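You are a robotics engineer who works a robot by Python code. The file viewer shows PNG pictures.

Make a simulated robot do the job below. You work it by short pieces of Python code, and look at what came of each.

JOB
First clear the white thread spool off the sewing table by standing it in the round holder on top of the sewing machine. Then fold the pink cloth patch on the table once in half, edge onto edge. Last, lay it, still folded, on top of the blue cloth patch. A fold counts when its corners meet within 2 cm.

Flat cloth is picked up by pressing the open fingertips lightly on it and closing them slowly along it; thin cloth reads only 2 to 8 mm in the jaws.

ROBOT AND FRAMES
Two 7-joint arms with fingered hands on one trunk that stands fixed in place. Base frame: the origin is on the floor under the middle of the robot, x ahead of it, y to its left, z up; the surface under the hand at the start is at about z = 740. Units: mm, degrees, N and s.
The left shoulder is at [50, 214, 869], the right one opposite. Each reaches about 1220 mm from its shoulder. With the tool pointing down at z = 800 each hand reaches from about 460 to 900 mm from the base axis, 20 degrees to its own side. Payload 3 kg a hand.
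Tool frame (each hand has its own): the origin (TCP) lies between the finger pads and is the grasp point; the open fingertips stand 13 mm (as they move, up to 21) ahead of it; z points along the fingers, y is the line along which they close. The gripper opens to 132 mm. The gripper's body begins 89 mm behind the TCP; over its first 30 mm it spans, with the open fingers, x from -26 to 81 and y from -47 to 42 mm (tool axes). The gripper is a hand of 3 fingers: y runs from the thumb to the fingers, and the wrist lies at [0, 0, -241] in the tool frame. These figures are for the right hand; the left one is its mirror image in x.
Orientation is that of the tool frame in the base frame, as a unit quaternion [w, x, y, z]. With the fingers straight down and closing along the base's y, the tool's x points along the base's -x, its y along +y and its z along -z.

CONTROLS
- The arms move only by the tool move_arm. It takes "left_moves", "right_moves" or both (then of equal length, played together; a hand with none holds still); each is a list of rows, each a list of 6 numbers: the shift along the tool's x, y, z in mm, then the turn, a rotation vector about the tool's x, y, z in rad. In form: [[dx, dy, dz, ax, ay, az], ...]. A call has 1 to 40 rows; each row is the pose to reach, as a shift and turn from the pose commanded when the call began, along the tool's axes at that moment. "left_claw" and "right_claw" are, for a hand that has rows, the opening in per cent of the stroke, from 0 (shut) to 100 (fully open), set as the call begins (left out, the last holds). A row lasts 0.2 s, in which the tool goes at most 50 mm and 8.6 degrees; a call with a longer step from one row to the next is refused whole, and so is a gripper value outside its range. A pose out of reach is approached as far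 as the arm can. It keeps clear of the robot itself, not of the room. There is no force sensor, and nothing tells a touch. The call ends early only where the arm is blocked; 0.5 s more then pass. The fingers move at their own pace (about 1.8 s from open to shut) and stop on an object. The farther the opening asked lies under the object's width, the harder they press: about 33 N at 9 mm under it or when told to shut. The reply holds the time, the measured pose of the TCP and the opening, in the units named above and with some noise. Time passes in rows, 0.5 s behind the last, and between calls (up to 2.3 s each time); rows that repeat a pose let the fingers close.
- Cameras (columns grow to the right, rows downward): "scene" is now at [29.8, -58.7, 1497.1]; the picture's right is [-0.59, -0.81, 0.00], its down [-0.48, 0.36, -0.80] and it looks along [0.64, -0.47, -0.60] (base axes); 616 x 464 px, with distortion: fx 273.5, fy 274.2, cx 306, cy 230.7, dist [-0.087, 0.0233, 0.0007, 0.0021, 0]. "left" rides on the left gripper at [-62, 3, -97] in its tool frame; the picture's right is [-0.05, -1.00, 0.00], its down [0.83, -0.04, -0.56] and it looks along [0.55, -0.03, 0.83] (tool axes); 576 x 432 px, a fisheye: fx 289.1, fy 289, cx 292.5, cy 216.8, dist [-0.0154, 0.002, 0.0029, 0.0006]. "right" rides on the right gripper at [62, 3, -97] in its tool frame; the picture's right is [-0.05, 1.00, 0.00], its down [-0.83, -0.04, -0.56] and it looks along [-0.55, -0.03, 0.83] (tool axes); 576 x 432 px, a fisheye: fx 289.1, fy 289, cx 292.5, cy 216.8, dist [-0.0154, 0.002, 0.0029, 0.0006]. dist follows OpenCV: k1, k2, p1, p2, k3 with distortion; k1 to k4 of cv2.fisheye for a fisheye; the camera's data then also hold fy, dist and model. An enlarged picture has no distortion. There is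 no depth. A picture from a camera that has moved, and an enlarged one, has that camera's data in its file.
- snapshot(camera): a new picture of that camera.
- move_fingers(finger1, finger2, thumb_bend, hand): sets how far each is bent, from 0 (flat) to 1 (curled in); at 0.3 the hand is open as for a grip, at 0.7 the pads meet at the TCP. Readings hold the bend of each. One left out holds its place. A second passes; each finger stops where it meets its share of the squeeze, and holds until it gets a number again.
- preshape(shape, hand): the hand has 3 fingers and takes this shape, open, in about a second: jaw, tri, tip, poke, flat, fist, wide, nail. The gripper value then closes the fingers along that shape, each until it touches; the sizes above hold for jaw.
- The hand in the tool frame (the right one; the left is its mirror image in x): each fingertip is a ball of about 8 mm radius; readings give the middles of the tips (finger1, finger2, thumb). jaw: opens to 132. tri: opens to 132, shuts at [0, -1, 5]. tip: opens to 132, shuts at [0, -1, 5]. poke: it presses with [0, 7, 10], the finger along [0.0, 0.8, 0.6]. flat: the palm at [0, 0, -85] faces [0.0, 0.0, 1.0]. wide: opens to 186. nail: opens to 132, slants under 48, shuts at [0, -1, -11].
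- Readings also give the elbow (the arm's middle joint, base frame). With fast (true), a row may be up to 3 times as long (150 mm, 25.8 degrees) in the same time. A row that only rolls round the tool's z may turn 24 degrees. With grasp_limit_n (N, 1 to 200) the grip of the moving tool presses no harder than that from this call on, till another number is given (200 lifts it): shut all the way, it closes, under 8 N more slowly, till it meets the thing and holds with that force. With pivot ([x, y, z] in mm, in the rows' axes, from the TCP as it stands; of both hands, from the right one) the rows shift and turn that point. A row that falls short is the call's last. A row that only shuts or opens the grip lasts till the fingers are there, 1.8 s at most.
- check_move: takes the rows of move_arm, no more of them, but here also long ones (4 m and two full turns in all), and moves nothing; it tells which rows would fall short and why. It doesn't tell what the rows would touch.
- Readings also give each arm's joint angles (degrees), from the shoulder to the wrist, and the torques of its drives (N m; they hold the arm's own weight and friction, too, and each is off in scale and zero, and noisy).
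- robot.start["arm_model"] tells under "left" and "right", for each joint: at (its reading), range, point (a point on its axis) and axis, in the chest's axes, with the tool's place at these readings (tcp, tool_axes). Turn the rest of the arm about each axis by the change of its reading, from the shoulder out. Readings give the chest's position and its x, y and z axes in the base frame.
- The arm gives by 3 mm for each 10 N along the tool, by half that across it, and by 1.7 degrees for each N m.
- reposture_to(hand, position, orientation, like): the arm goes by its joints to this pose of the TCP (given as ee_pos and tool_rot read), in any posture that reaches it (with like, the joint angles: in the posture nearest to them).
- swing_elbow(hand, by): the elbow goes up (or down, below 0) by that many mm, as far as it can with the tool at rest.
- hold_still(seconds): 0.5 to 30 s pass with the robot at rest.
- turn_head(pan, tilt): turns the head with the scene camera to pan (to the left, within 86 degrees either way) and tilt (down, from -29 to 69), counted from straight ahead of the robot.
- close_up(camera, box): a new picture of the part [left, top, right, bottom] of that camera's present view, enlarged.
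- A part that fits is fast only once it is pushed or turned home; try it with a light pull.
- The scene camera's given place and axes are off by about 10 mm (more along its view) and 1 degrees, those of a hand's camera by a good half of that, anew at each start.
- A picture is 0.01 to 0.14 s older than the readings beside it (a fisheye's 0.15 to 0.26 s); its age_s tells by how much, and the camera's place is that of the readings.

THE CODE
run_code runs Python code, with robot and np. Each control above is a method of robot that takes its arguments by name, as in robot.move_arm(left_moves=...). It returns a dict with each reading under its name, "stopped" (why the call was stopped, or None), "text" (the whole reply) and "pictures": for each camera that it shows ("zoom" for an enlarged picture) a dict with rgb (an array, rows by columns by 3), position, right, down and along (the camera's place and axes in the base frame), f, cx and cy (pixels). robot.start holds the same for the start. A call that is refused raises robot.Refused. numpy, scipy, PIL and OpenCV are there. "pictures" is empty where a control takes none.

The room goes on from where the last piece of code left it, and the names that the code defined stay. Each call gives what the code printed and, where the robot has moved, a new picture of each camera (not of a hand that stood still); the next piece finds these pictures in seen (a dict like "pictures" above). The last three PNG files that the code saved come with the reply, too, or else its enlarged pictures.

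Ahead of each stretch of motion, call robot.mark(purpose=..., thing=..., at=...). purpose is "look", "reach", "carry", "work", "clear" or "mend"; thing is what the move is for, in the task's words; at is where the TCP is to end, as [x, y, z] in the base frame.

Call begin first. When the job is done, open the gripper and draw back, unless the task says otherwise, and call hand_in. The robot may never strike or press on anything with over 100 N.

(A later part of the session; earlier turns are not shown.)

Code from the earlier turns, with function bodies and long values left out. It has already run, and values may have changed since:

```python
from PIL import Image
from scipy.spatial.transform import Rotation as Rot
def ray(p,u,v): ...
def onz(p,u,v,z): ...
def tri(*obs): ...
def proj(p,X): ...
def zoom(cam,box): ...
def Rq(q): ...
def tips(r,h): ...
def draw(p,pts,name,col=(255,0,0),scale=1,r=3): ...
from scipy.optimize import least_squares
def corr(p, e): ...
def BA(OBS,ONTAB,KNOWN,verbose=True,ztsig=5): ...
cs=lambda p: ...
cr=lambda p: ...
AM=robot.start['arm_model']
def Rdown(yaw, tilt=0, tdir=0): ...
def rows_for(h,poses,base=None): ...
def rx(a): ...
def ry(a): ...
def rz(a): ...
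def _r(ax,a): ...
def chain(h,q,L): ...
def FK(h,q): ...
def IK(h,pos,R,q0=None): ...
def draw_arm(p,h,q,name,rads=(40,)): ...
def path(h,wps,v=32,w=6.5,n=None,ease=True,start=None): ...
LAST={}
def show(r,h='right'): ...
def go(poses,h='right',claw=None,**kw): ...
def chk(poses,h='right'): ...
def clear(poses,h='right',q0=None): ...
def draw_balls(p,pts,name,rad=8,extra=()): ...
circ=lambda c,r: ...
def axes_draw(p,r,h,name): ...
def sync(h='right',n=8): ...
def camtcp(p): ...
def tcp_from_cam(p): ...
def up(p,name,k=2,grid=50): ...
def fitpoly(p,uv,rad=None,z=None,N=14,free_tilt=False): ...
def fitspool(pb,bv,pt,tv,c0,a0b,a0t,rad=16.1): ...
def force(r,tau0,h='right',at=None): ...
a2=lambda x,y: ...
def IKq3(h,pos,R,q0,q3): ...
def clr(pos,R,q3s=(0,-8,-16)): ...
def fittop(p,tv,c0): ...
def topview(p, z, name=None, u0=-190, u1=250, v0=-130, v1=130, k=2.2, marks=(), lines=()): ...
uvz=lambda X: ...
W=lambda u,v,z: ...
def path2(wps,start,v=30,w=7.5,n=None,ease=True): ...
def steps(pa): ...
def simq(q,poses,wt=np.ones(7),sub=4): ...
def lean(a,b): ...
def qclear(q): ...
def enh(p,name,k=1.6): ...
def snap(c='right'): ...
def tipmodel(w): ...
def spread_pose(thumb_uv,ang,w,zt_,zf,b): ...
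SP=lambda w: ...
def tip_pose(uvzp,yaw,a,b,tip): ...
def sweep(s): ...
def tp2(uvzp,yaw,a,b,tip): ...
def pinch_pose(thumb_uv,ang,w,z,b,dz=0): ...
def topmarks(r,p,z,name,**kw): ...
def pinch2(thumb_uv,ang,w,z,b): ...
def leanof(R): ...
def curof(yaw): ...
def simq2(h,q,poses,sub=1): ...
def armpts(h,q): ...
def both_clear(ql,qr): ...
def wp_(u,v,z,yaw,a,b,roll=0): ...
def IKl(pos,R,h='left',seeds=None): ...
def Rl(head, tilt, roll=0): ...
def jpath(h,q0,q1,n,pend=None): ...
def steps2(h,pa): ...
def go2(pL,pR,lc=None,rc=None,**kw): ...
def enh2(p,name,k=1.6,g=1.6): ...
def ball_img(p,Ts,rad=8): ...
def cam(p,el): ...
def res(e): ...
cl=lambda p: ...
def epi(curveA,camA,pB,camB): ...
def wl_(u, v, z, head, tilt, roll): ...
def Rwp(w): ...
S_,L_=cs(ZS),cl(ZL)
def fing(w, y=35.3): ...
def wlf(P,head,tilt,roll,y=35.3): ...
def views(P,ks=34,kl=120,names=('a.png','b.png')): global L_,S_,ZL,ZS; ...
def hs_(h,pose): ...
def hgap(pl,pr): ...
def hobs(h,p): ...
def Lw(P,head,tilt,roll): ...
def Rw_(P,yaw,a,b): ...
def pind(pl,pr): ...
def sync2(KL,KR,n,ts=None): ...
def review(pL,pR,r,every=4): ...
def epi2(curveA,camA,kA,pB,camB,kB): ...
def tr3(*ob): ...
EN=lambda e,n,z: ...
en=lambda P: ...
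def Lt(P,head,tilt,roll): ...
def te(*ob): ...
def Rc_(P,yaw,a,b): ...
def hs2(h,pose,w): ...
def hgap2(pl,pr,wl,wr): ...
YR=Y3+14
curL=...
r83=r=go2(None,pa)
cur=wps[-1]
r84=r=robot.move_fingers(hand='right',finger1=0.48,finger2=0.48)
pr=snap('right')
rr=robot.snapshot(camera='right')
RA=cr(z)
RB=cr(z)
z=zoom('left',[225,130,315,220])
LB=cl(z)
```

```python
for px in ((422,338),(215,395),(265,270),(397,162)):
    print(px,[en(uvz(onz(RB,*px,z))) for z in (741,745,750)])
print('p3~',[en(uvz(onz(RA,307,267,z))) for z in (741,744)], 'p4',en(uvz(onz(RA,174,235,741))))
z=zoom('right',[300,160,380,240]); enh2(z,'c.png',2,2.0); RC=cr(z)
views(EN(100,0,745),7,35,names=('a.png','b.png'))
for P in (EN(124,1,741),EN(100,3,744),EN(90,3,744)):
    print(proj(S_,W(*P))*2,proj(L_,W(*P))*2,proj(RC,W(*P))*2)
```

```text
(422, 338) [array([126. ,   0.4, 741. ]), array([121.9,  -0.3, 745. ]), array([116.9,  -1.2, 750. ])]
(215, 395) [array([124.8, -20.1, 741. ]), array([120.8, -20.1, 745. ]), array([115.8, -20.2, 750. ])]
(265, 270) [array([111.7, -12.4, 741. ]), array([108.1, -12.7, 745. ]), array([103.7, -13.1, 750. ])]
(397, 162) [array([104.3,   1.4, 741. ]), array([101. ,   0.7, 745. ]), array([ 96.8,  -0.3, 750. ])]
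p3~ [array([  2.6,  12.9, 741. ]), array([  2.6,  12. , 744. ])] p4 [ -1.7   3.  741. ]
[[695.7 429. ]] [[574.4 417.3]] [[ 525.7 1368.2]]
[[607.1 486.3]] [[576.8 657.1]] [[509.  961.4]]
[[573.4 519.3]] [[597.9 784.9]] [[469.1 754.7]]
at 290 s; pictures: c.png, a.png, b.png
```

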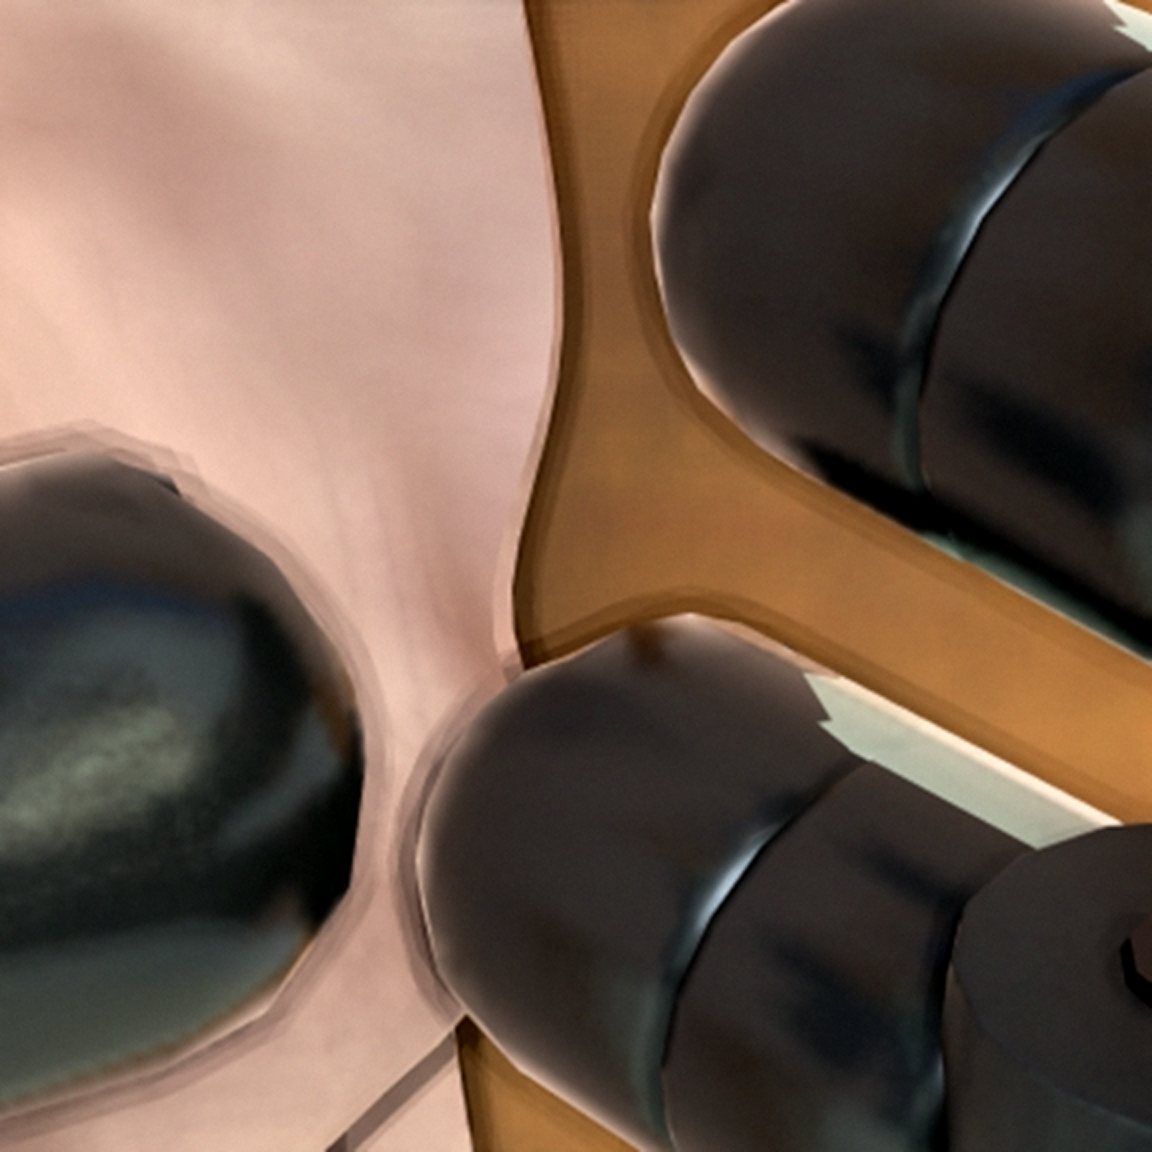

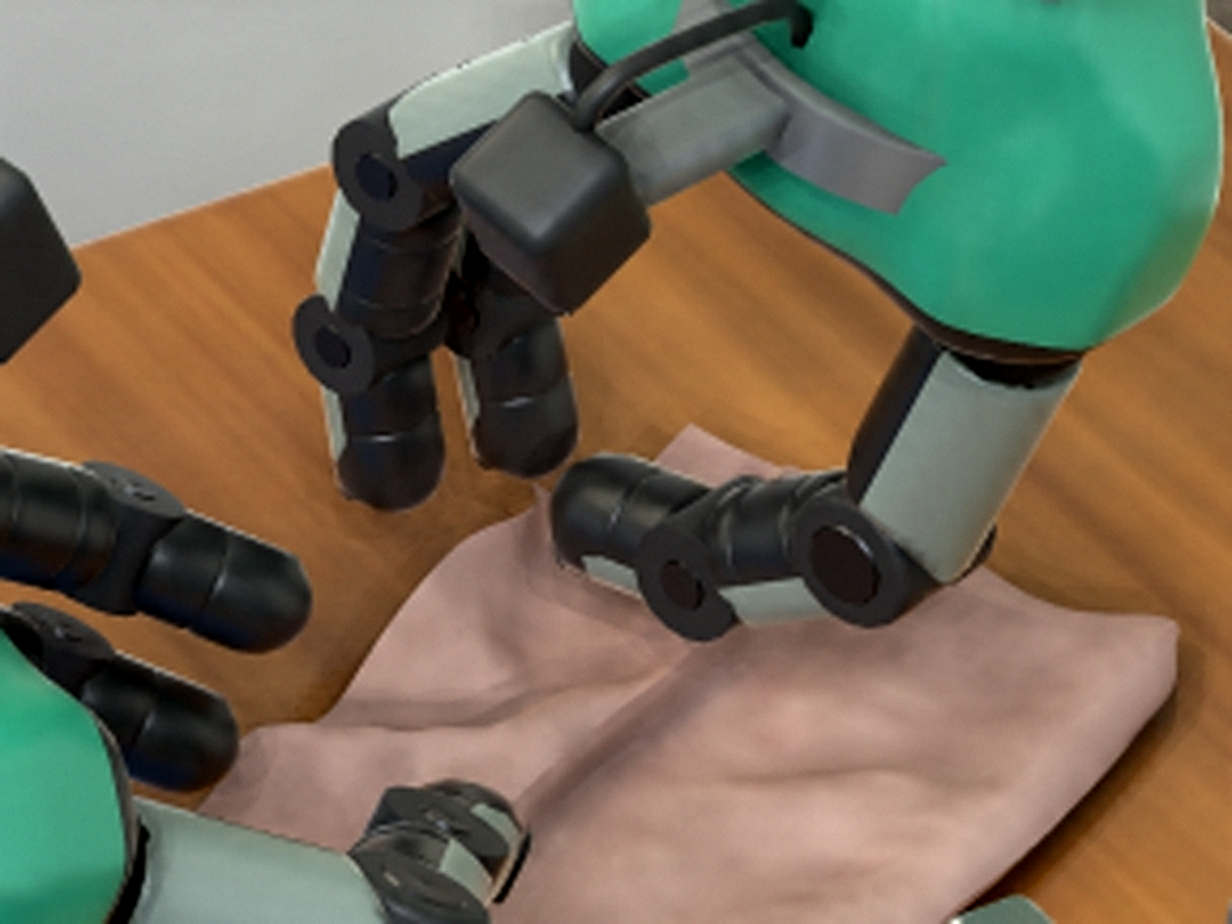

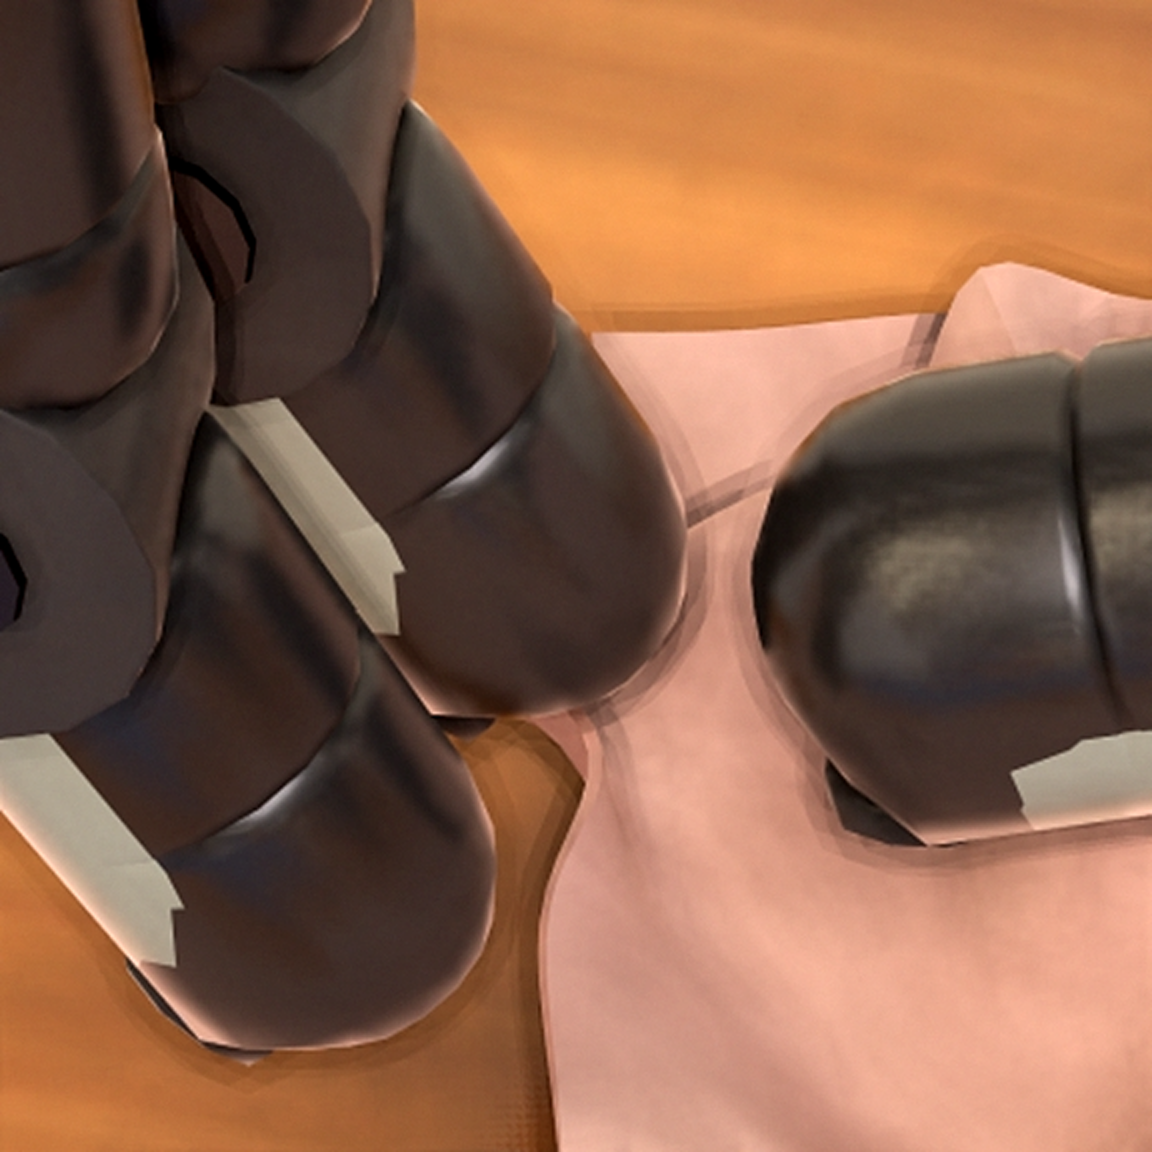

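```python
wps=[Rc_(EN(70,-24,785),YR,11,-3),Rc_(EN(85,-26,805),YR,12,-3)]
pa=path2(wps,cur,v=14)
Q=simq2('right',np.array(r83['right_joint angles']),pa); print(both_clear(np.array(r['left_joint angles']),Q[-1]))
robot.mark(purpose='clear',thing='pink cloth patch',at=list(wps[-1][0].round()))
r85=r=go2(None,pa,rc=30); cur=wps[-1]
views(EN(90,-10,745),8,50); pr=snap('right'); R_=cr(pr); c=proj(R_,W(*EN(100,-5,745)))[0]; z=zoom('right',[int(c[0]-55),int(c[1]-55),int(c[0]+55),int(c[1]+55)]); enh2(z,'c.png',2,2.0); RC=cr(z)
```

```text
L [6, 28, -23, 8, 88, 8, -5] mach 180 spool 449 umax -181 vmax -77 zmin 868 | R [22, 27, -2, 1, 10, 28, -47] mach 140 spool 134 umax 86 vmax -53 zmin 987 | LR 290
right t 291.7 uvz [ 72.1 -13.2 808.9] cmd [ 73.2 -15.1 809.9] w 39.3 bend [0.58, 0.58, 0.58] tips [[12.7, 27.2, 4.5], [-11.5, 28.0, 4.7], [0.0, -28.1, 4.5]] 
  q [22.2, 27.2, -2.4, 1.0, 9.4, 28.7, -46.7] tau [0.24, -20.85, 0.08, -10.88, 0.35, 0.94, 0.02]
at 292 s; pictures: scene, right, a.png, b.png, c.png
```

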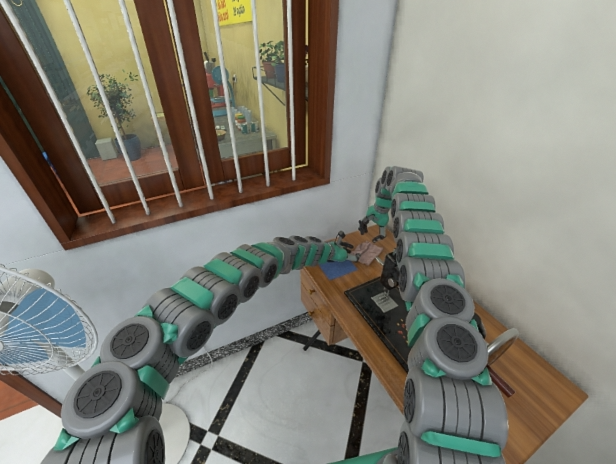

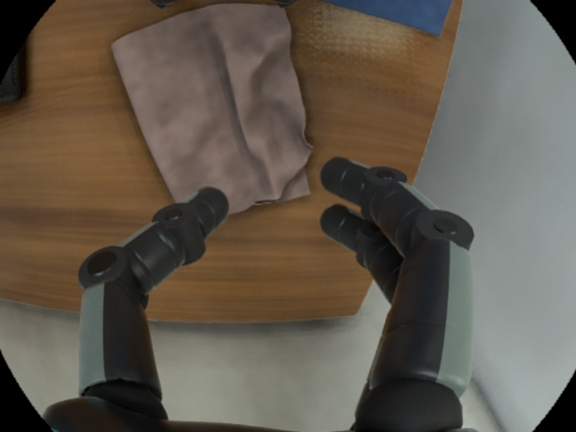

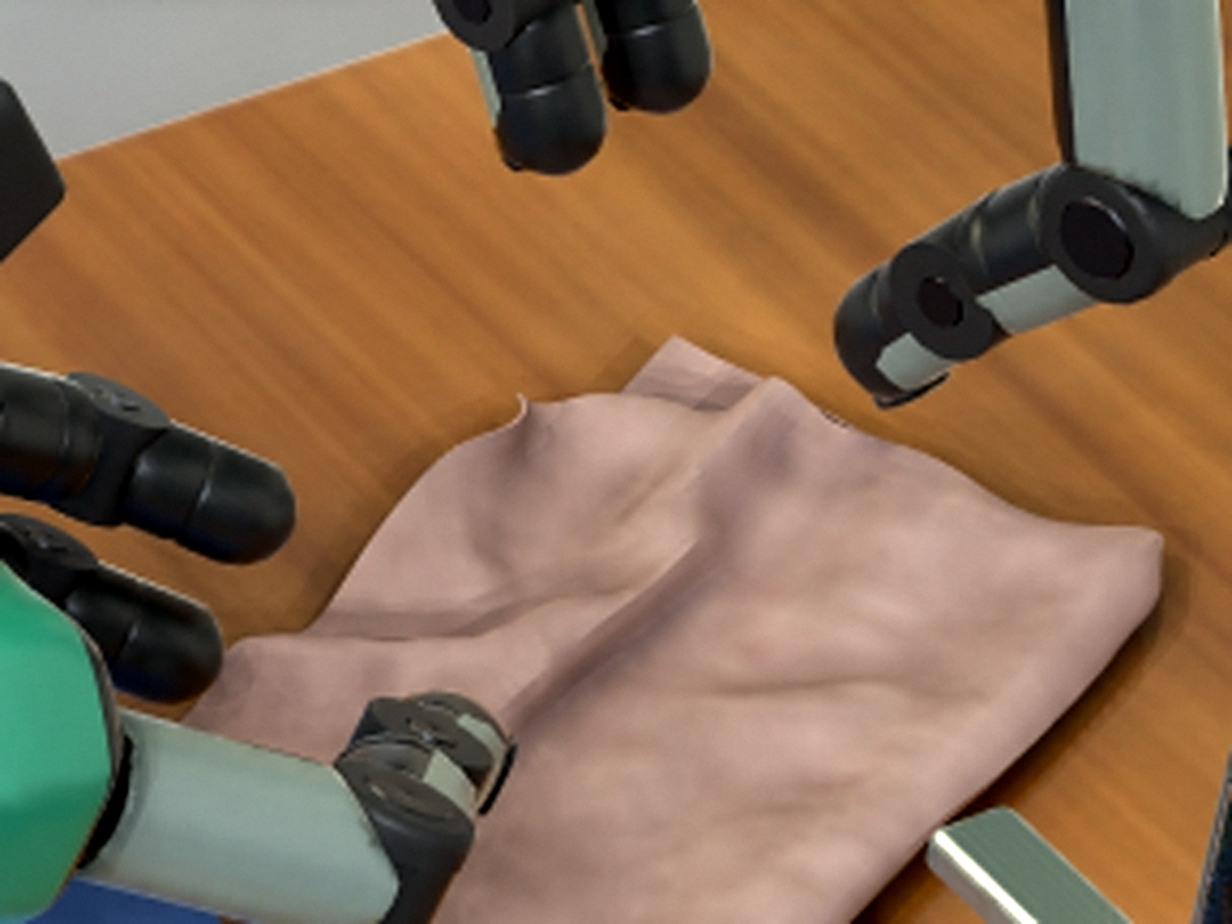

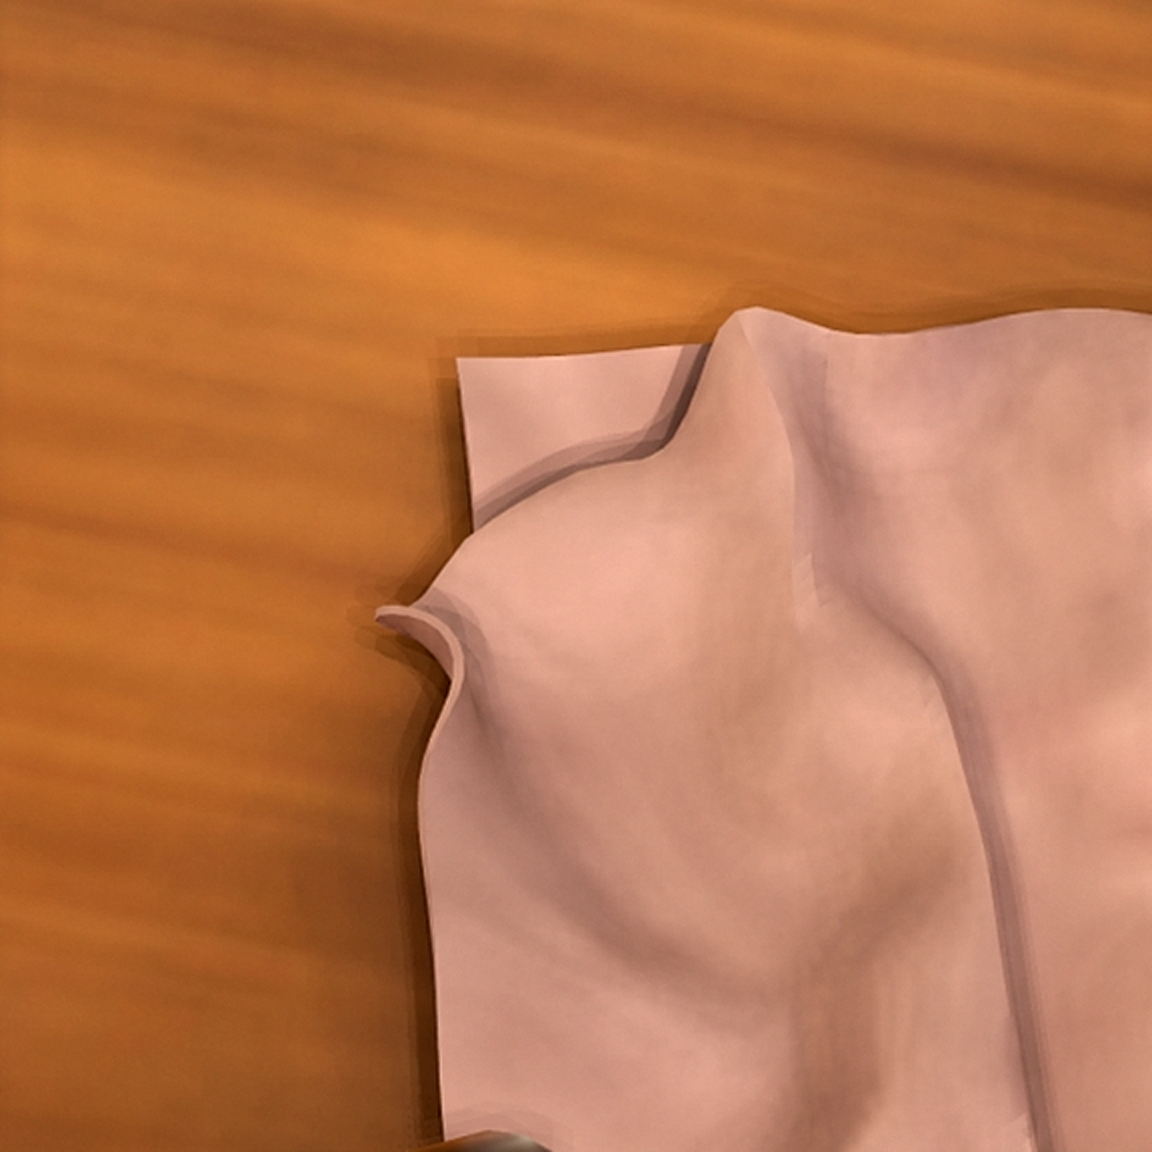

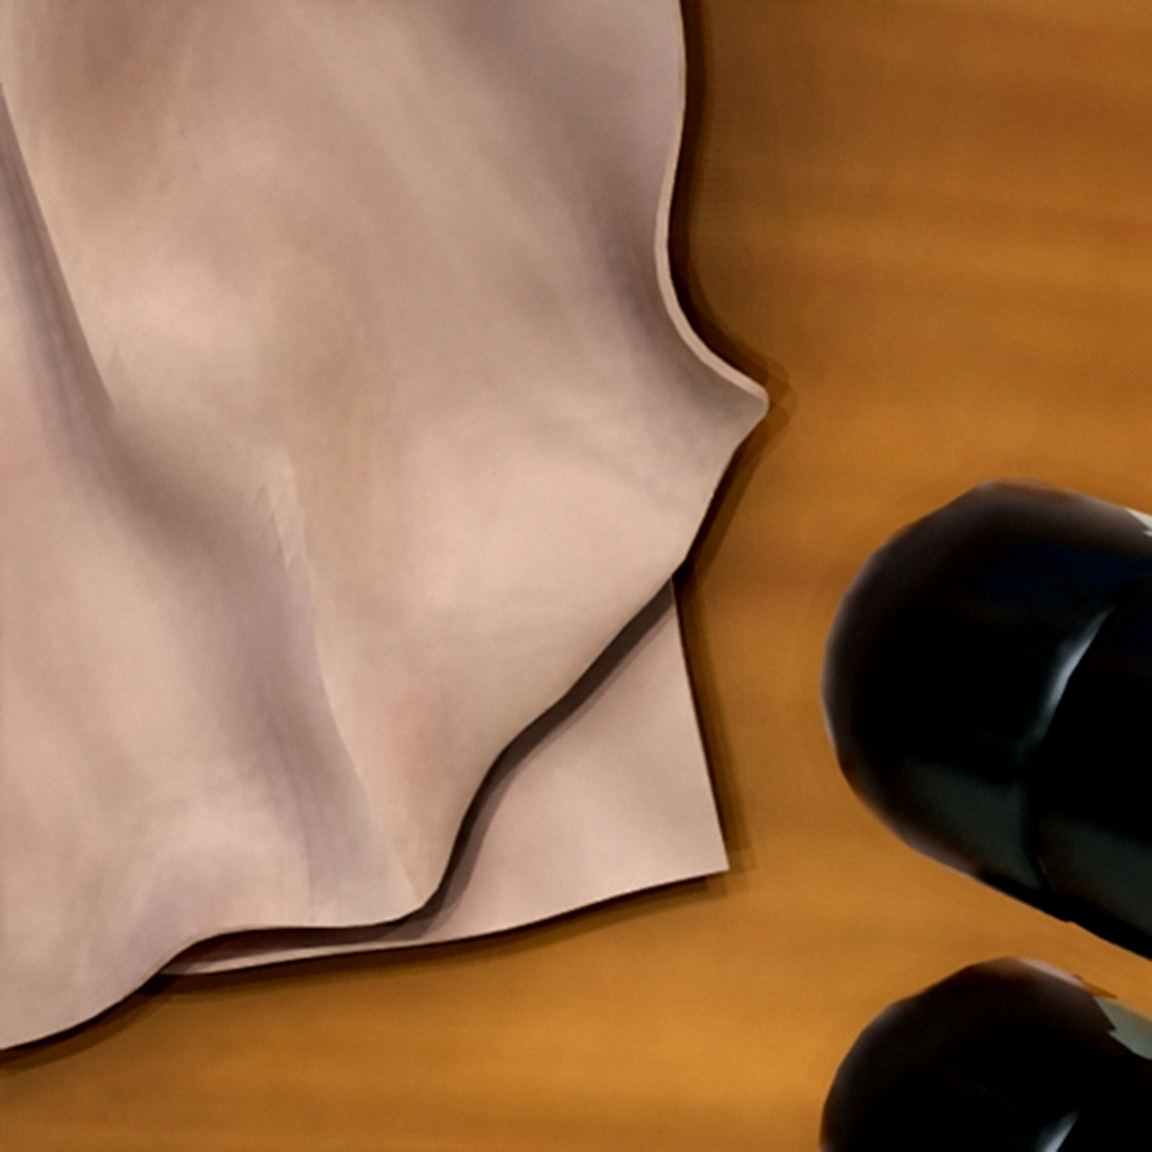

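```python
def curve_tri(pA,ptsA,pB,ptsB,sc=2):
    B=np.array(ptsB,float)/sc; s=np.r_[0,np.cumsum(np.linalg.norm(np.diff(B,axis=0),axis=1))]; ss=np.linspace(0,s[-1],300); Bd=np.c_[np.interp(ss,s,B[:,0]),np.interp(ss,s,B[:,1])]
    out=[]
    for a in ptsA:
        zs=np.arange(736,790,0.25); X=np.array([onz(pA,a[0]/sc,a[1]/sc,z) for z in zs]); uv=proj(pB,X); D=np.linalg.norm(uv[:,None]-Bd[None],axis=2).min(1); i=D.argmin(); out.append((en(uvz(X[i])).tolist(),round(float(D[i]),1)))
    return out
Sedge=[(522,397),(520,415),(490,432),(450,452),(410,490),(370,540),(330,605),(300,632),(240,640),(190,712)]
Redge=[(768,402),(720,365),(680,320),(660,260),(668,190),(682,110),(683,40)]
for o in curve_tri(RC,Redge,S_,Sedge): print(o)
print('tip',te((RC,384,201),(L_,189,307),(S_,261,199)))
print('tip2',te((RC,210,452),(L_,375,154),(S_,385,189)))
print('p1',te((RC,364,435),(L_,228.5,179),(S_,337,168)))
print('bump',te((RC,140,255),(L_,402,290)))
z=zoom('right',[100,0,340,230]); enh2(z,'c.png',2,2.2); RD=cr(z)
z=zoom('left',[180,50,420,290]); enh2(z,'b.png',2,1.8); LD=cl(z)
```

```text
([92.2, 9.9, 742.0], 1.9)
([86.9, 6.6, 747.0], 4.6)
([81.6, 4.1, 751.8], 4.9)
([76.2, 3.0, 756.2], 0.6)
([73.0, 4.4, 755.2], 0.2)
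([69.4, 6.3, 754.0], 0.1)
([65.8, 7.1, 754.2], 0.1)
tip (array([ 88.1,   8.1, 750.5]), [0.4, 1.2, 1.5])
tip2 (array([109.1, -21.2, 756.8]), [1.4, 1.6, 2.0])
p1 (array([119.7,  -0.4, 747.4]), [0.8, 1.3, 1.9])
bump (array([ 84.1, -21.4, 754.4]), [0.4, 0.4])
at 292 s; pictures: c.png, b.png
```

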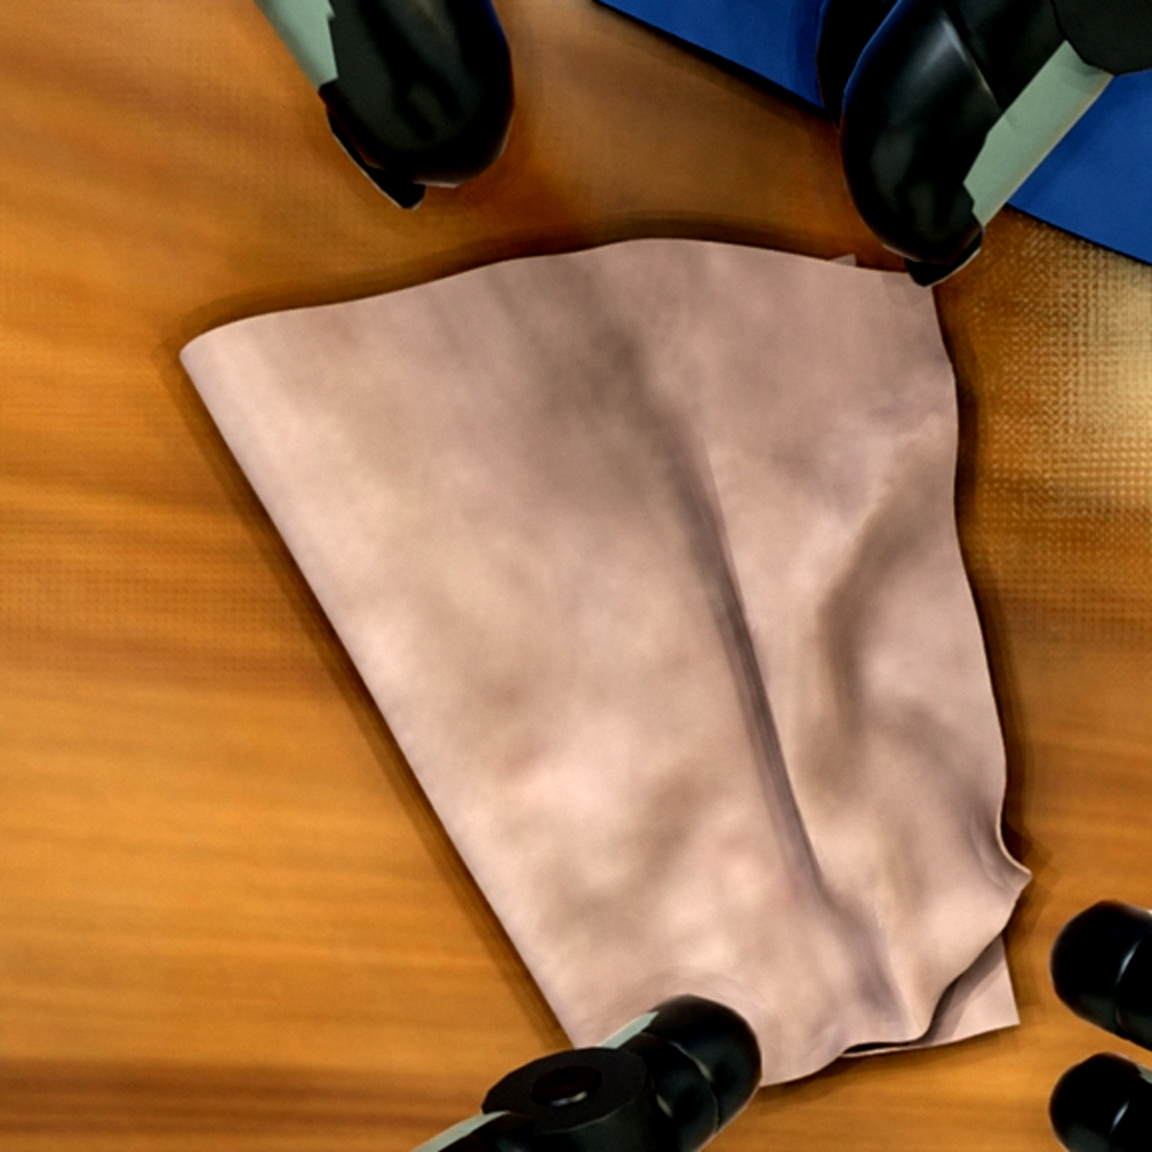

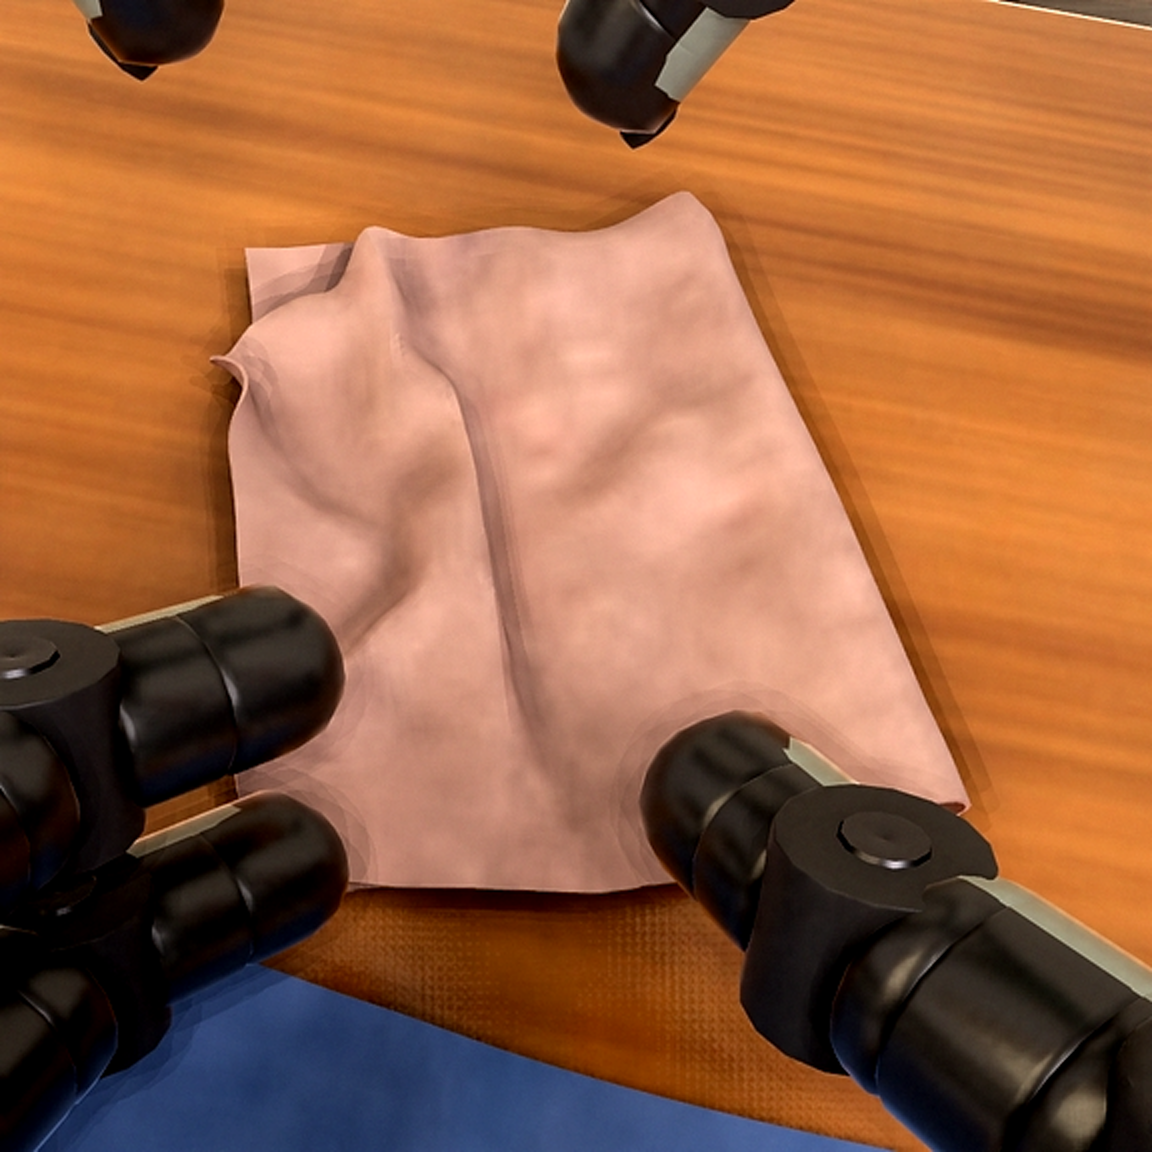

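```python
print('p1',te((RD,509,511.5),(LD,123,124)),te((RD,509,511.5),(S_,337,168)),te((LD,123,124),(S_,337,168)))
print([en(uvz(onz(p,*px,741))) for p,px in ((RD,(509,511.5)),(LD,(123,124)),(S_,(337,168)))])
print('tip',te((RD,515,438),(LD,106,179),(S_,261,199)))
print('p4',en(uvz(onz(RD,427.5,127.5,741))))
Redge=[(1030,876),(1003,850),(997,825),(1005,770),(995,700),(975,600),(955,520),(957,400),(935,290)]
for o in curve_tri(RD,Redge,S_,Sedge): print(o)
print(RC['position'],RD['position'],RC['along'],RD['along'])
```

```text
p1 (array([118.8,  -0.8, 749.6]), [0.3, 0.3]) (array([122.6,   0.9, 742.9]), [0.7, 0.7]) (array([115.4,  -1.5, 750.3]), [1.4, 1.4])
[array([124.3,   0.6, 741. ]), array([131.2,  -1.1, 741. ]), array([124.3,   2.3, 741. ])]
tip (array([ 88. ,   7.8, 750.8]), [0.4, 1.3, 1.6])
p4 [ -1.7   3.5 741. ]
([92.1, 9.5, 742.2], 3.1)
([81.7, 3.9, 751.8], 5.6)
([75.3, 3.1, 756.2], 0.1)
([67.3, 6.7, 754.2], 0.2)
([56.0, 7.4, 754.5], 0.2)
([42.1, 8.6, 748.8], 0.0)
([31.3, 9.1, 743.5], 0.1)
([17.0, 12.2, 747.2], 0.2)
([4.2, 13.4, 741.2], 0.2)
[ 819.4 -379.7  907.4] [ 819.4 -379.7  907.4] [ 0.4 -0.4 -0.8] [ 0.4 -0.4 -0.8]
at 292 s; pictures: none, as the robot has not moved
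```

```python
def wp_of(p,R,yaw0):
    # pose -> waypoint tuple (pos,yaw,tilt,tdir,0)
    z=R[:,2]; tilt=np.degrees(np.arccos(-z[2])); td=np.degrees(np.arctan2(z[1],z[0]))
    f=lambda y:Rot.from_matrix(Rdown(y[0],tilt,td).T@R).as_rotvec()
    y=least_squares(f,[yaw0]).x[0]; return (np.array(p,float),float(y),float(tilt),float(td),0)
def f1_pose(P,yaw,b,al,w):
    # finger1 centre at P(uvz); b lean about closing axis; al>0 thumb higher
    R=Rdown(yaw,b,yaw-90)@rx(al); T=tipmodel(w)
    if (R@(T[2]-T[0]))[2]<(Rdown(yaw,b,yaw-90)@(T[2]-T[0]))[2] and al>0: R=Rdown(yaw,b,yaw-90)@rx(-al)
    return wp_of(W(*P)-R@T[0],R,yaw)
qR=np.array(r85['right_joint angles']); qL=np.array(r85['left_joint angles'])
for b,al in ((22,0),(28,0),(28,5),(34,5)):
    w=f1_pose(EN(66,20,750.5),YR,b,al,18); R=Rwp(w)
    print(b,al,[en(uvz(w[0]+R@t)).tolist() for t in tipmodel(18)],'cam',en(uvz(w[0]+R@np.array([62,3,-97]))))
    pa=path2([w],cur,v=12,w=4); Q=simq2('right',qR,pa); print('  ',both_clear(qL,Q[-1]),robot.check_move(right_moves=rows_for('right',pa))['text'].split('\n')[0])
```

```text
22 0 [[66.0, 20.0, 750.5], [87.6, 15.7, 760.0], [69.4, -16.4, 756.6]] cam [-19.9  23.  826.9]
   L [6, 28, -23, 8, 88, 8, -5] mach 180 spool 449 umax -181 vmax -77 zmin 868 | R [18, 26, -8, 6, -17, 23, -26] mach 154 spool 188 umax -17 vmax -11 zmin 928 | LR 187 every row is in reach
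28 0 [[66.0, 20.0, 750.5], [86.5, 15.9, 762.3], [68.7, -16.2, 757.6]] cam [-27.3  24.5 817.6]
   L [6, 28, -23, 8, 88, 8, -5] mach 180 spool 449 umax -181 vmax -77 zmin 868 | R [19, 25, -10, 8, -23, 20, -18] mach 167 spool 201 umax -35 vmax -16 zmin 921 | LR 165 every row is in reach
28 5 [[66.0, 20.0, 750.5], [86.5, 15.9, 762.3], [67.4, -15.7, 760.3]] cam [-25.9  33.3 818.3]
   L [6, 28, -23, 8, 88, 8, -5] mach 180 spool 449 umax -181 vmax -77 zmin 868 | R [17, 27, -10, 5, -25, 24, -19] mach 160 spool 192 umax -39 vmax -0 zmin 922 | LR 169 every row is in reach
34 5 [[66.0, 20.0, 750.5], [85.2, 16.2, 764.4], [66.3, -15.5, 761.1]] cam [-32.3  34.6 808.3]
   L [6, 28, -23, 8, 88, 8, -5] mach 180 spool 449 umax -181 vmax -77 zmin 868 | R [18, 26, -12, 7, -31, 23, -11] mach 172 spool 200 umax -56 vmax -4 zmin 913 | LR 147 every row is in reach
at 292 s; pictures: scene
```

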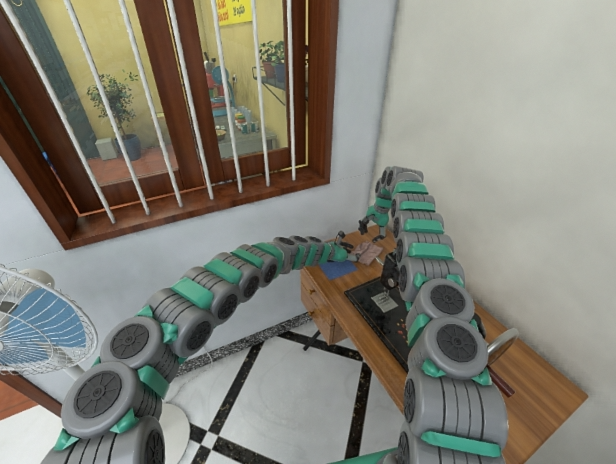

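```python
wA=f1_pose(EN(66,21,762),YR,28,3,18)
wmid=f1_pose(EN(70,16,790),YR,14,-3,18)
for Lend in (wl_(-270,-45,812,-3,74,1),wl_(-270,-45,815,-10,72,1),wl_(-270,-30,815,-15,70,0)):
    KL=[curL,wl_(-120,-48,800,2,66,1),Lend]; KR=[cur,wmid,wA]
    pL,pR=sync2(KL,KR,12,[0,1,2])
    print('steps',np.round(steps2('left',pL),1),np.round(steps2('right',pR),1),[hgap2(a,b,30,25)[0] for a,b in zip(pL,pR)])
    QL=simq2('left',qL,pL); QR=simq2('right',qR,pR)
    for i in (3,7,11): print(' ',both_clear(QL[i],QR[i]))
    print(robot.check_move(left_moves=rows_for('left',pL),right_moves=rows_for('right',pR))['text'].split('\n')[0])
```

```text
steps [31.2  1.9] [6.2 3.3] [65, 70, 79, 80, 80, 83, 91, 104, 122, 144, 167, 177]
  L [20, 28, -28, 8, 90, 11, -10] mach 233 spool 482 umax -240 vmax -61 zmin 874 | R [20, 27, -5, 2, -1, 27, -40] mach 144 spool 159 umax 40 vmax -27 zmin 982 | LR 302
  L [40, 28, -36, 7, 94, 14, -17] mach 325 spool 543 umax -340 vmax -46 zmin 871 | R [18, 26, -7, 4, -14, 25, -30] mach 161 spool 186 umax -7 vmax -11 zmin 961 | LR 346
  L [57, 29, -40, 7, 95, 18, -24] mach 424 spool 616 umax -444 vmax -33 zmin 862 | R [17, 26, -9, 6, -24, 23, -20] mach 172 spool 200 umax -38 vmax -5 zmin 933 | LR 388
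every row is in reach
steps [31.2  2.8] [6.2 3.3] [66, 71, 80, 81, 80, 83, 90, 102, 120, 142, 164, 174]
  L [21, 28, -29, 8, 91, 10, -10] mach 232 spool 481 umax -240 vmax -64 zmin 872 | R [20, 27, -5, 2, -1, 27, -40] mach 144 spool 159 umax 40 vmax -27 zmin 982 | LR 303
  L [38, 28, -34, 7, 92, 15, -17] mach 327 spool 546 umax -339 vmax -39 zmin 874 | R [18, 26, -7, 4, -14, 25, -30] mach 161 spool 186 umax -7 vmax -11 zmin 961 | LR 343
  L [48, 28, -34, 8, 91, 21, -23] mach 429 spool 627 umax -440 vmax -5 zmin 871 | R [17, 26, -9, 6, -24, 23, -20] mach 172 spool 200 umax -38 vmax -5 zmin 933 | LR 381
every row is in reach
steps [31.5  3.9] [6.2 3.3] [66, 72, 81, 81, 80, 83, 90, 102, 118, 140, 161, 171]
  L [22, 28, -30, 7, 91, 10, -10] mach 231 spool 479 umax -240 vmax -67 zmin 871 | R [20, 27, -5, 2, -1, 27, -40] mach 144 spool 159 umax 40 vmax -27 zmin 982 | LR 304
  L [35, 28, -33, 8, 90, 15, -16] mach 330 spool 551 umax -337 vmax -31 zmin 876 | R [18, 26, -7, 4, -14, 25, -30] mach 161 spool 186 umax -7 vmax -11 zmin 961 | LR 341
  L [37, 28, -26, 8, 82, 23, -23] mach 438 spool 644 umax -435 vmax 29 zmin 877 | R [17, 26, -9, 6, -24, 23, -20] mach 172 spool 200 umax -38 vmax -5 zmin 933 | LR 378
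every row is in reach
at 292 s; pictures: scene
```

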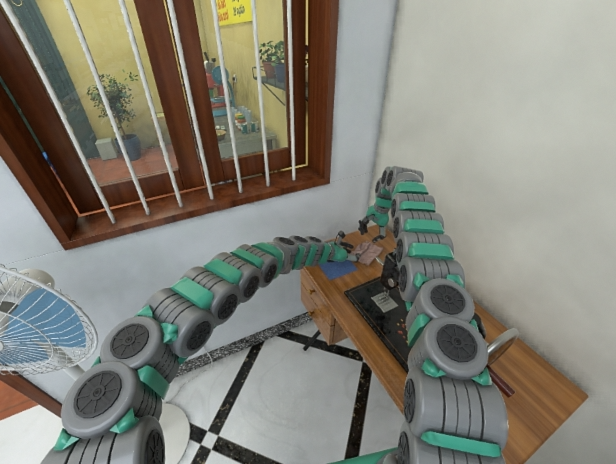

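```python
Lend=wl_(-265,-45,815,-10,72,1)
KL=[curL,wl_(-120,-48,800,2,66,1),Lend]; KR=[cur,wmid,wA]
pL,pR=sync2(KL,KR,12,[0,1,2]); QL=simq2('left',qL,pL)
print(AM['left']['at']); print(np.round(FK('left',AM['left']['at'])[2])); print(np.round(FK('left',qL)[2])); print(np.round(FK('left',QL[-1])[2]))
ps=seen['scene']; print(ray(cs(ps),95,345),ray(cs(ps),2,345))
im=Image.fromarray(ps['rgb']).resize((1232,928)); from PIL import ImageDraw; d=ImageDraw.Draw(im)
pts=proj(cs(ps),armpts('left',QL[-1]))*2
for p in pts: d.ellipse([p[0]-4,p[1]-4,p[0]+4,p[1]+4],fill=(255,0,0))
im.save('a.png')
```

```text
[-35.82, 4.11, -0.99, 18.06, 1.93, 31.82, 80.15]
[[  50.  214.  869.]
 [  50.  214.  954.]
 [  54.  211. 1029.]
 [  63.  204. 1104.]
 [  76.  195. 1178.]
 [  88.  184. 1252.]
 [ 100.  173. 1326.]
 [ 130.  148. 1392.]
 [ 174.  113. 1442.]
 [ 230.   72. 1472.]
 [ 290.   27. 1479.]
 [ 343.  -12. 1485.]
 [ 397.  -52. 1452.]
 [ 430.  -76. 1387.]
 [ 430.  -76. 1327.]]
[[  50.  214.  869.]
 [  50.  214.  954.]
 [  85.  218. 1021.]
 [ 148.  225. 1063.]
 [ 223.  233. 1070.]
 [ 295.  211. 1077.]
 [ 353.  162. 1082.]
 [ 411.  114. 1077.]
 [ 469.   68. 1061.]
 [ 525.   24. 1035.]
 [ 578.  -17. 1000.]
 [ 623.  -52.  969.]
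 [ 669. -101.  933.]
 [ 707. -155.  897.]
 [ 730. -203.  868.]]
[[  50.  214.  869.]
 [  50.  214.  954.]
 [  74.  240. 1021.]
 [ 117.  286. 1063.]
 [ 169.  340. 1071.]
 [ 242.  357. 1077.]
 [ 313.  330. 1080.]
 [ 384.  304. 1073.]
 [ 453.  280. 1055.]
 [ 520.  257. 1028.]
 [ 583.  237.  991.]
 [ 638.  220.  959.]
 [ 687.  176.  922.]
 [ 717.  115.  890.]
 [ 723.   58.  871.]]
(array([  28.2,  -20.1, 1503.9]), array([ 0.5,  0.5, -0.7])) (array([  28.2,  -20.1, 1503.9]), array([ 0.4,  0.7, -0.6]))
at 292 s; pictures: a.png
```

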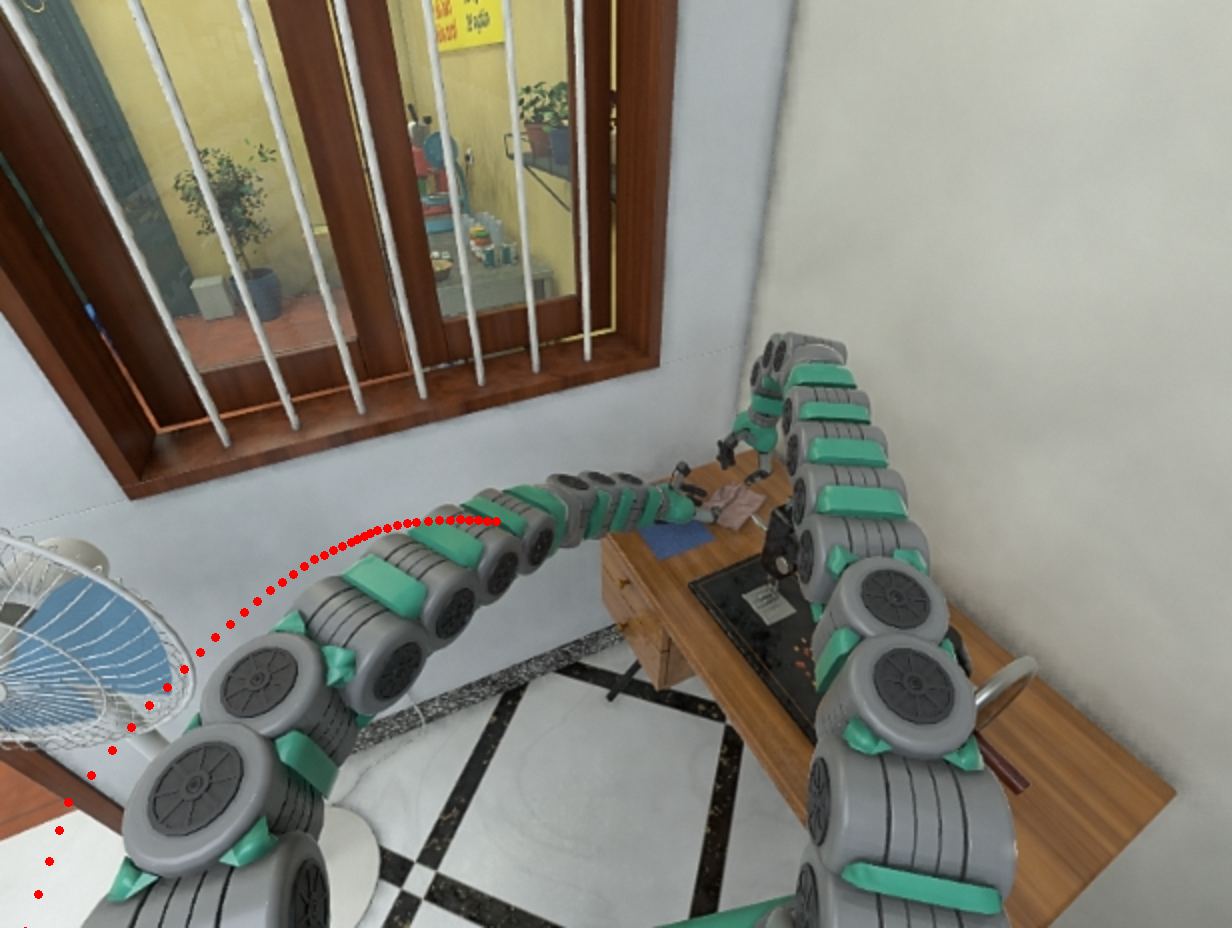

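```python
S0=cs(ps)
for px in ((190,435),(180,410),(165,402),(178,462)): print(px,onz(S0,*px,20).round())
# pole points
for px in ((78,372),(65,358),(38,285)):
    print(px,[onz(S0,*px,z).round().tolist() for z in (500,700,900,1100)])
for px in ((0,345),(98,345),(0,265),(45,372)):
    print('guard',px,[onz(S0,*px,z).round().tolist() for z in (900,1000,1100,1200)])
z=zoom('scene',[0,240,240,464]); enh2(z,'a.png',2,1.2)
pl=snap('left')
```

```text
(190, 435) [505. 453.  20.]
(180, 410) [624. 518.  20.]
(165, 402) [673. 601.  20.]
(178, 462) [407. 493.  20.]
(78, 372) [[619.0, 760.0, 500.0], [501.0, 605.0, 700.0], [383.0, 449.0, 900.0], [266.0, 294.0, 1100.0]]
(65, 358) [[686.0, 841.0, 500.0], [555.0, 669.0, 700.0], [424.0, 498.0, 900.0], [293.0, 326.0, 1100.0]]
(38, 285) [[1128.0, 1196.0, 500.0], [909.0, 954.0, 700.0], [690.0, 711.0, 900.0], [471.0, 469.0, 1100.0]]
guard (0, 345) [[486.0, 684.0, 900.0], [410.0, 567.0, 1000.0], [334.0, 451.0, 1100.0], [258.0, 334.0, 1200.0]]
guard (98, 345) [[448.0, 430.0, 900.0], [379.0, 355.0, 1000.0], [309.0, 281.0, 1100.0], [240.0, 206.0, 1200.0]]
guard (0, 265) [[812.0, 906.0, 900.0], [682.0, 753.0, 1000.0], [552.0, 599.0, 1100.0], [422.0, 446.0, 1200.0]]
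guard (45, 372) [[394.0, 528.0, 900.0], [334.0, 437.0, 1000.0], [273.0, 346.0, 1100.0], [212.0, 256.0, 1200.0]]
at 292 s; pictures: a.png
```

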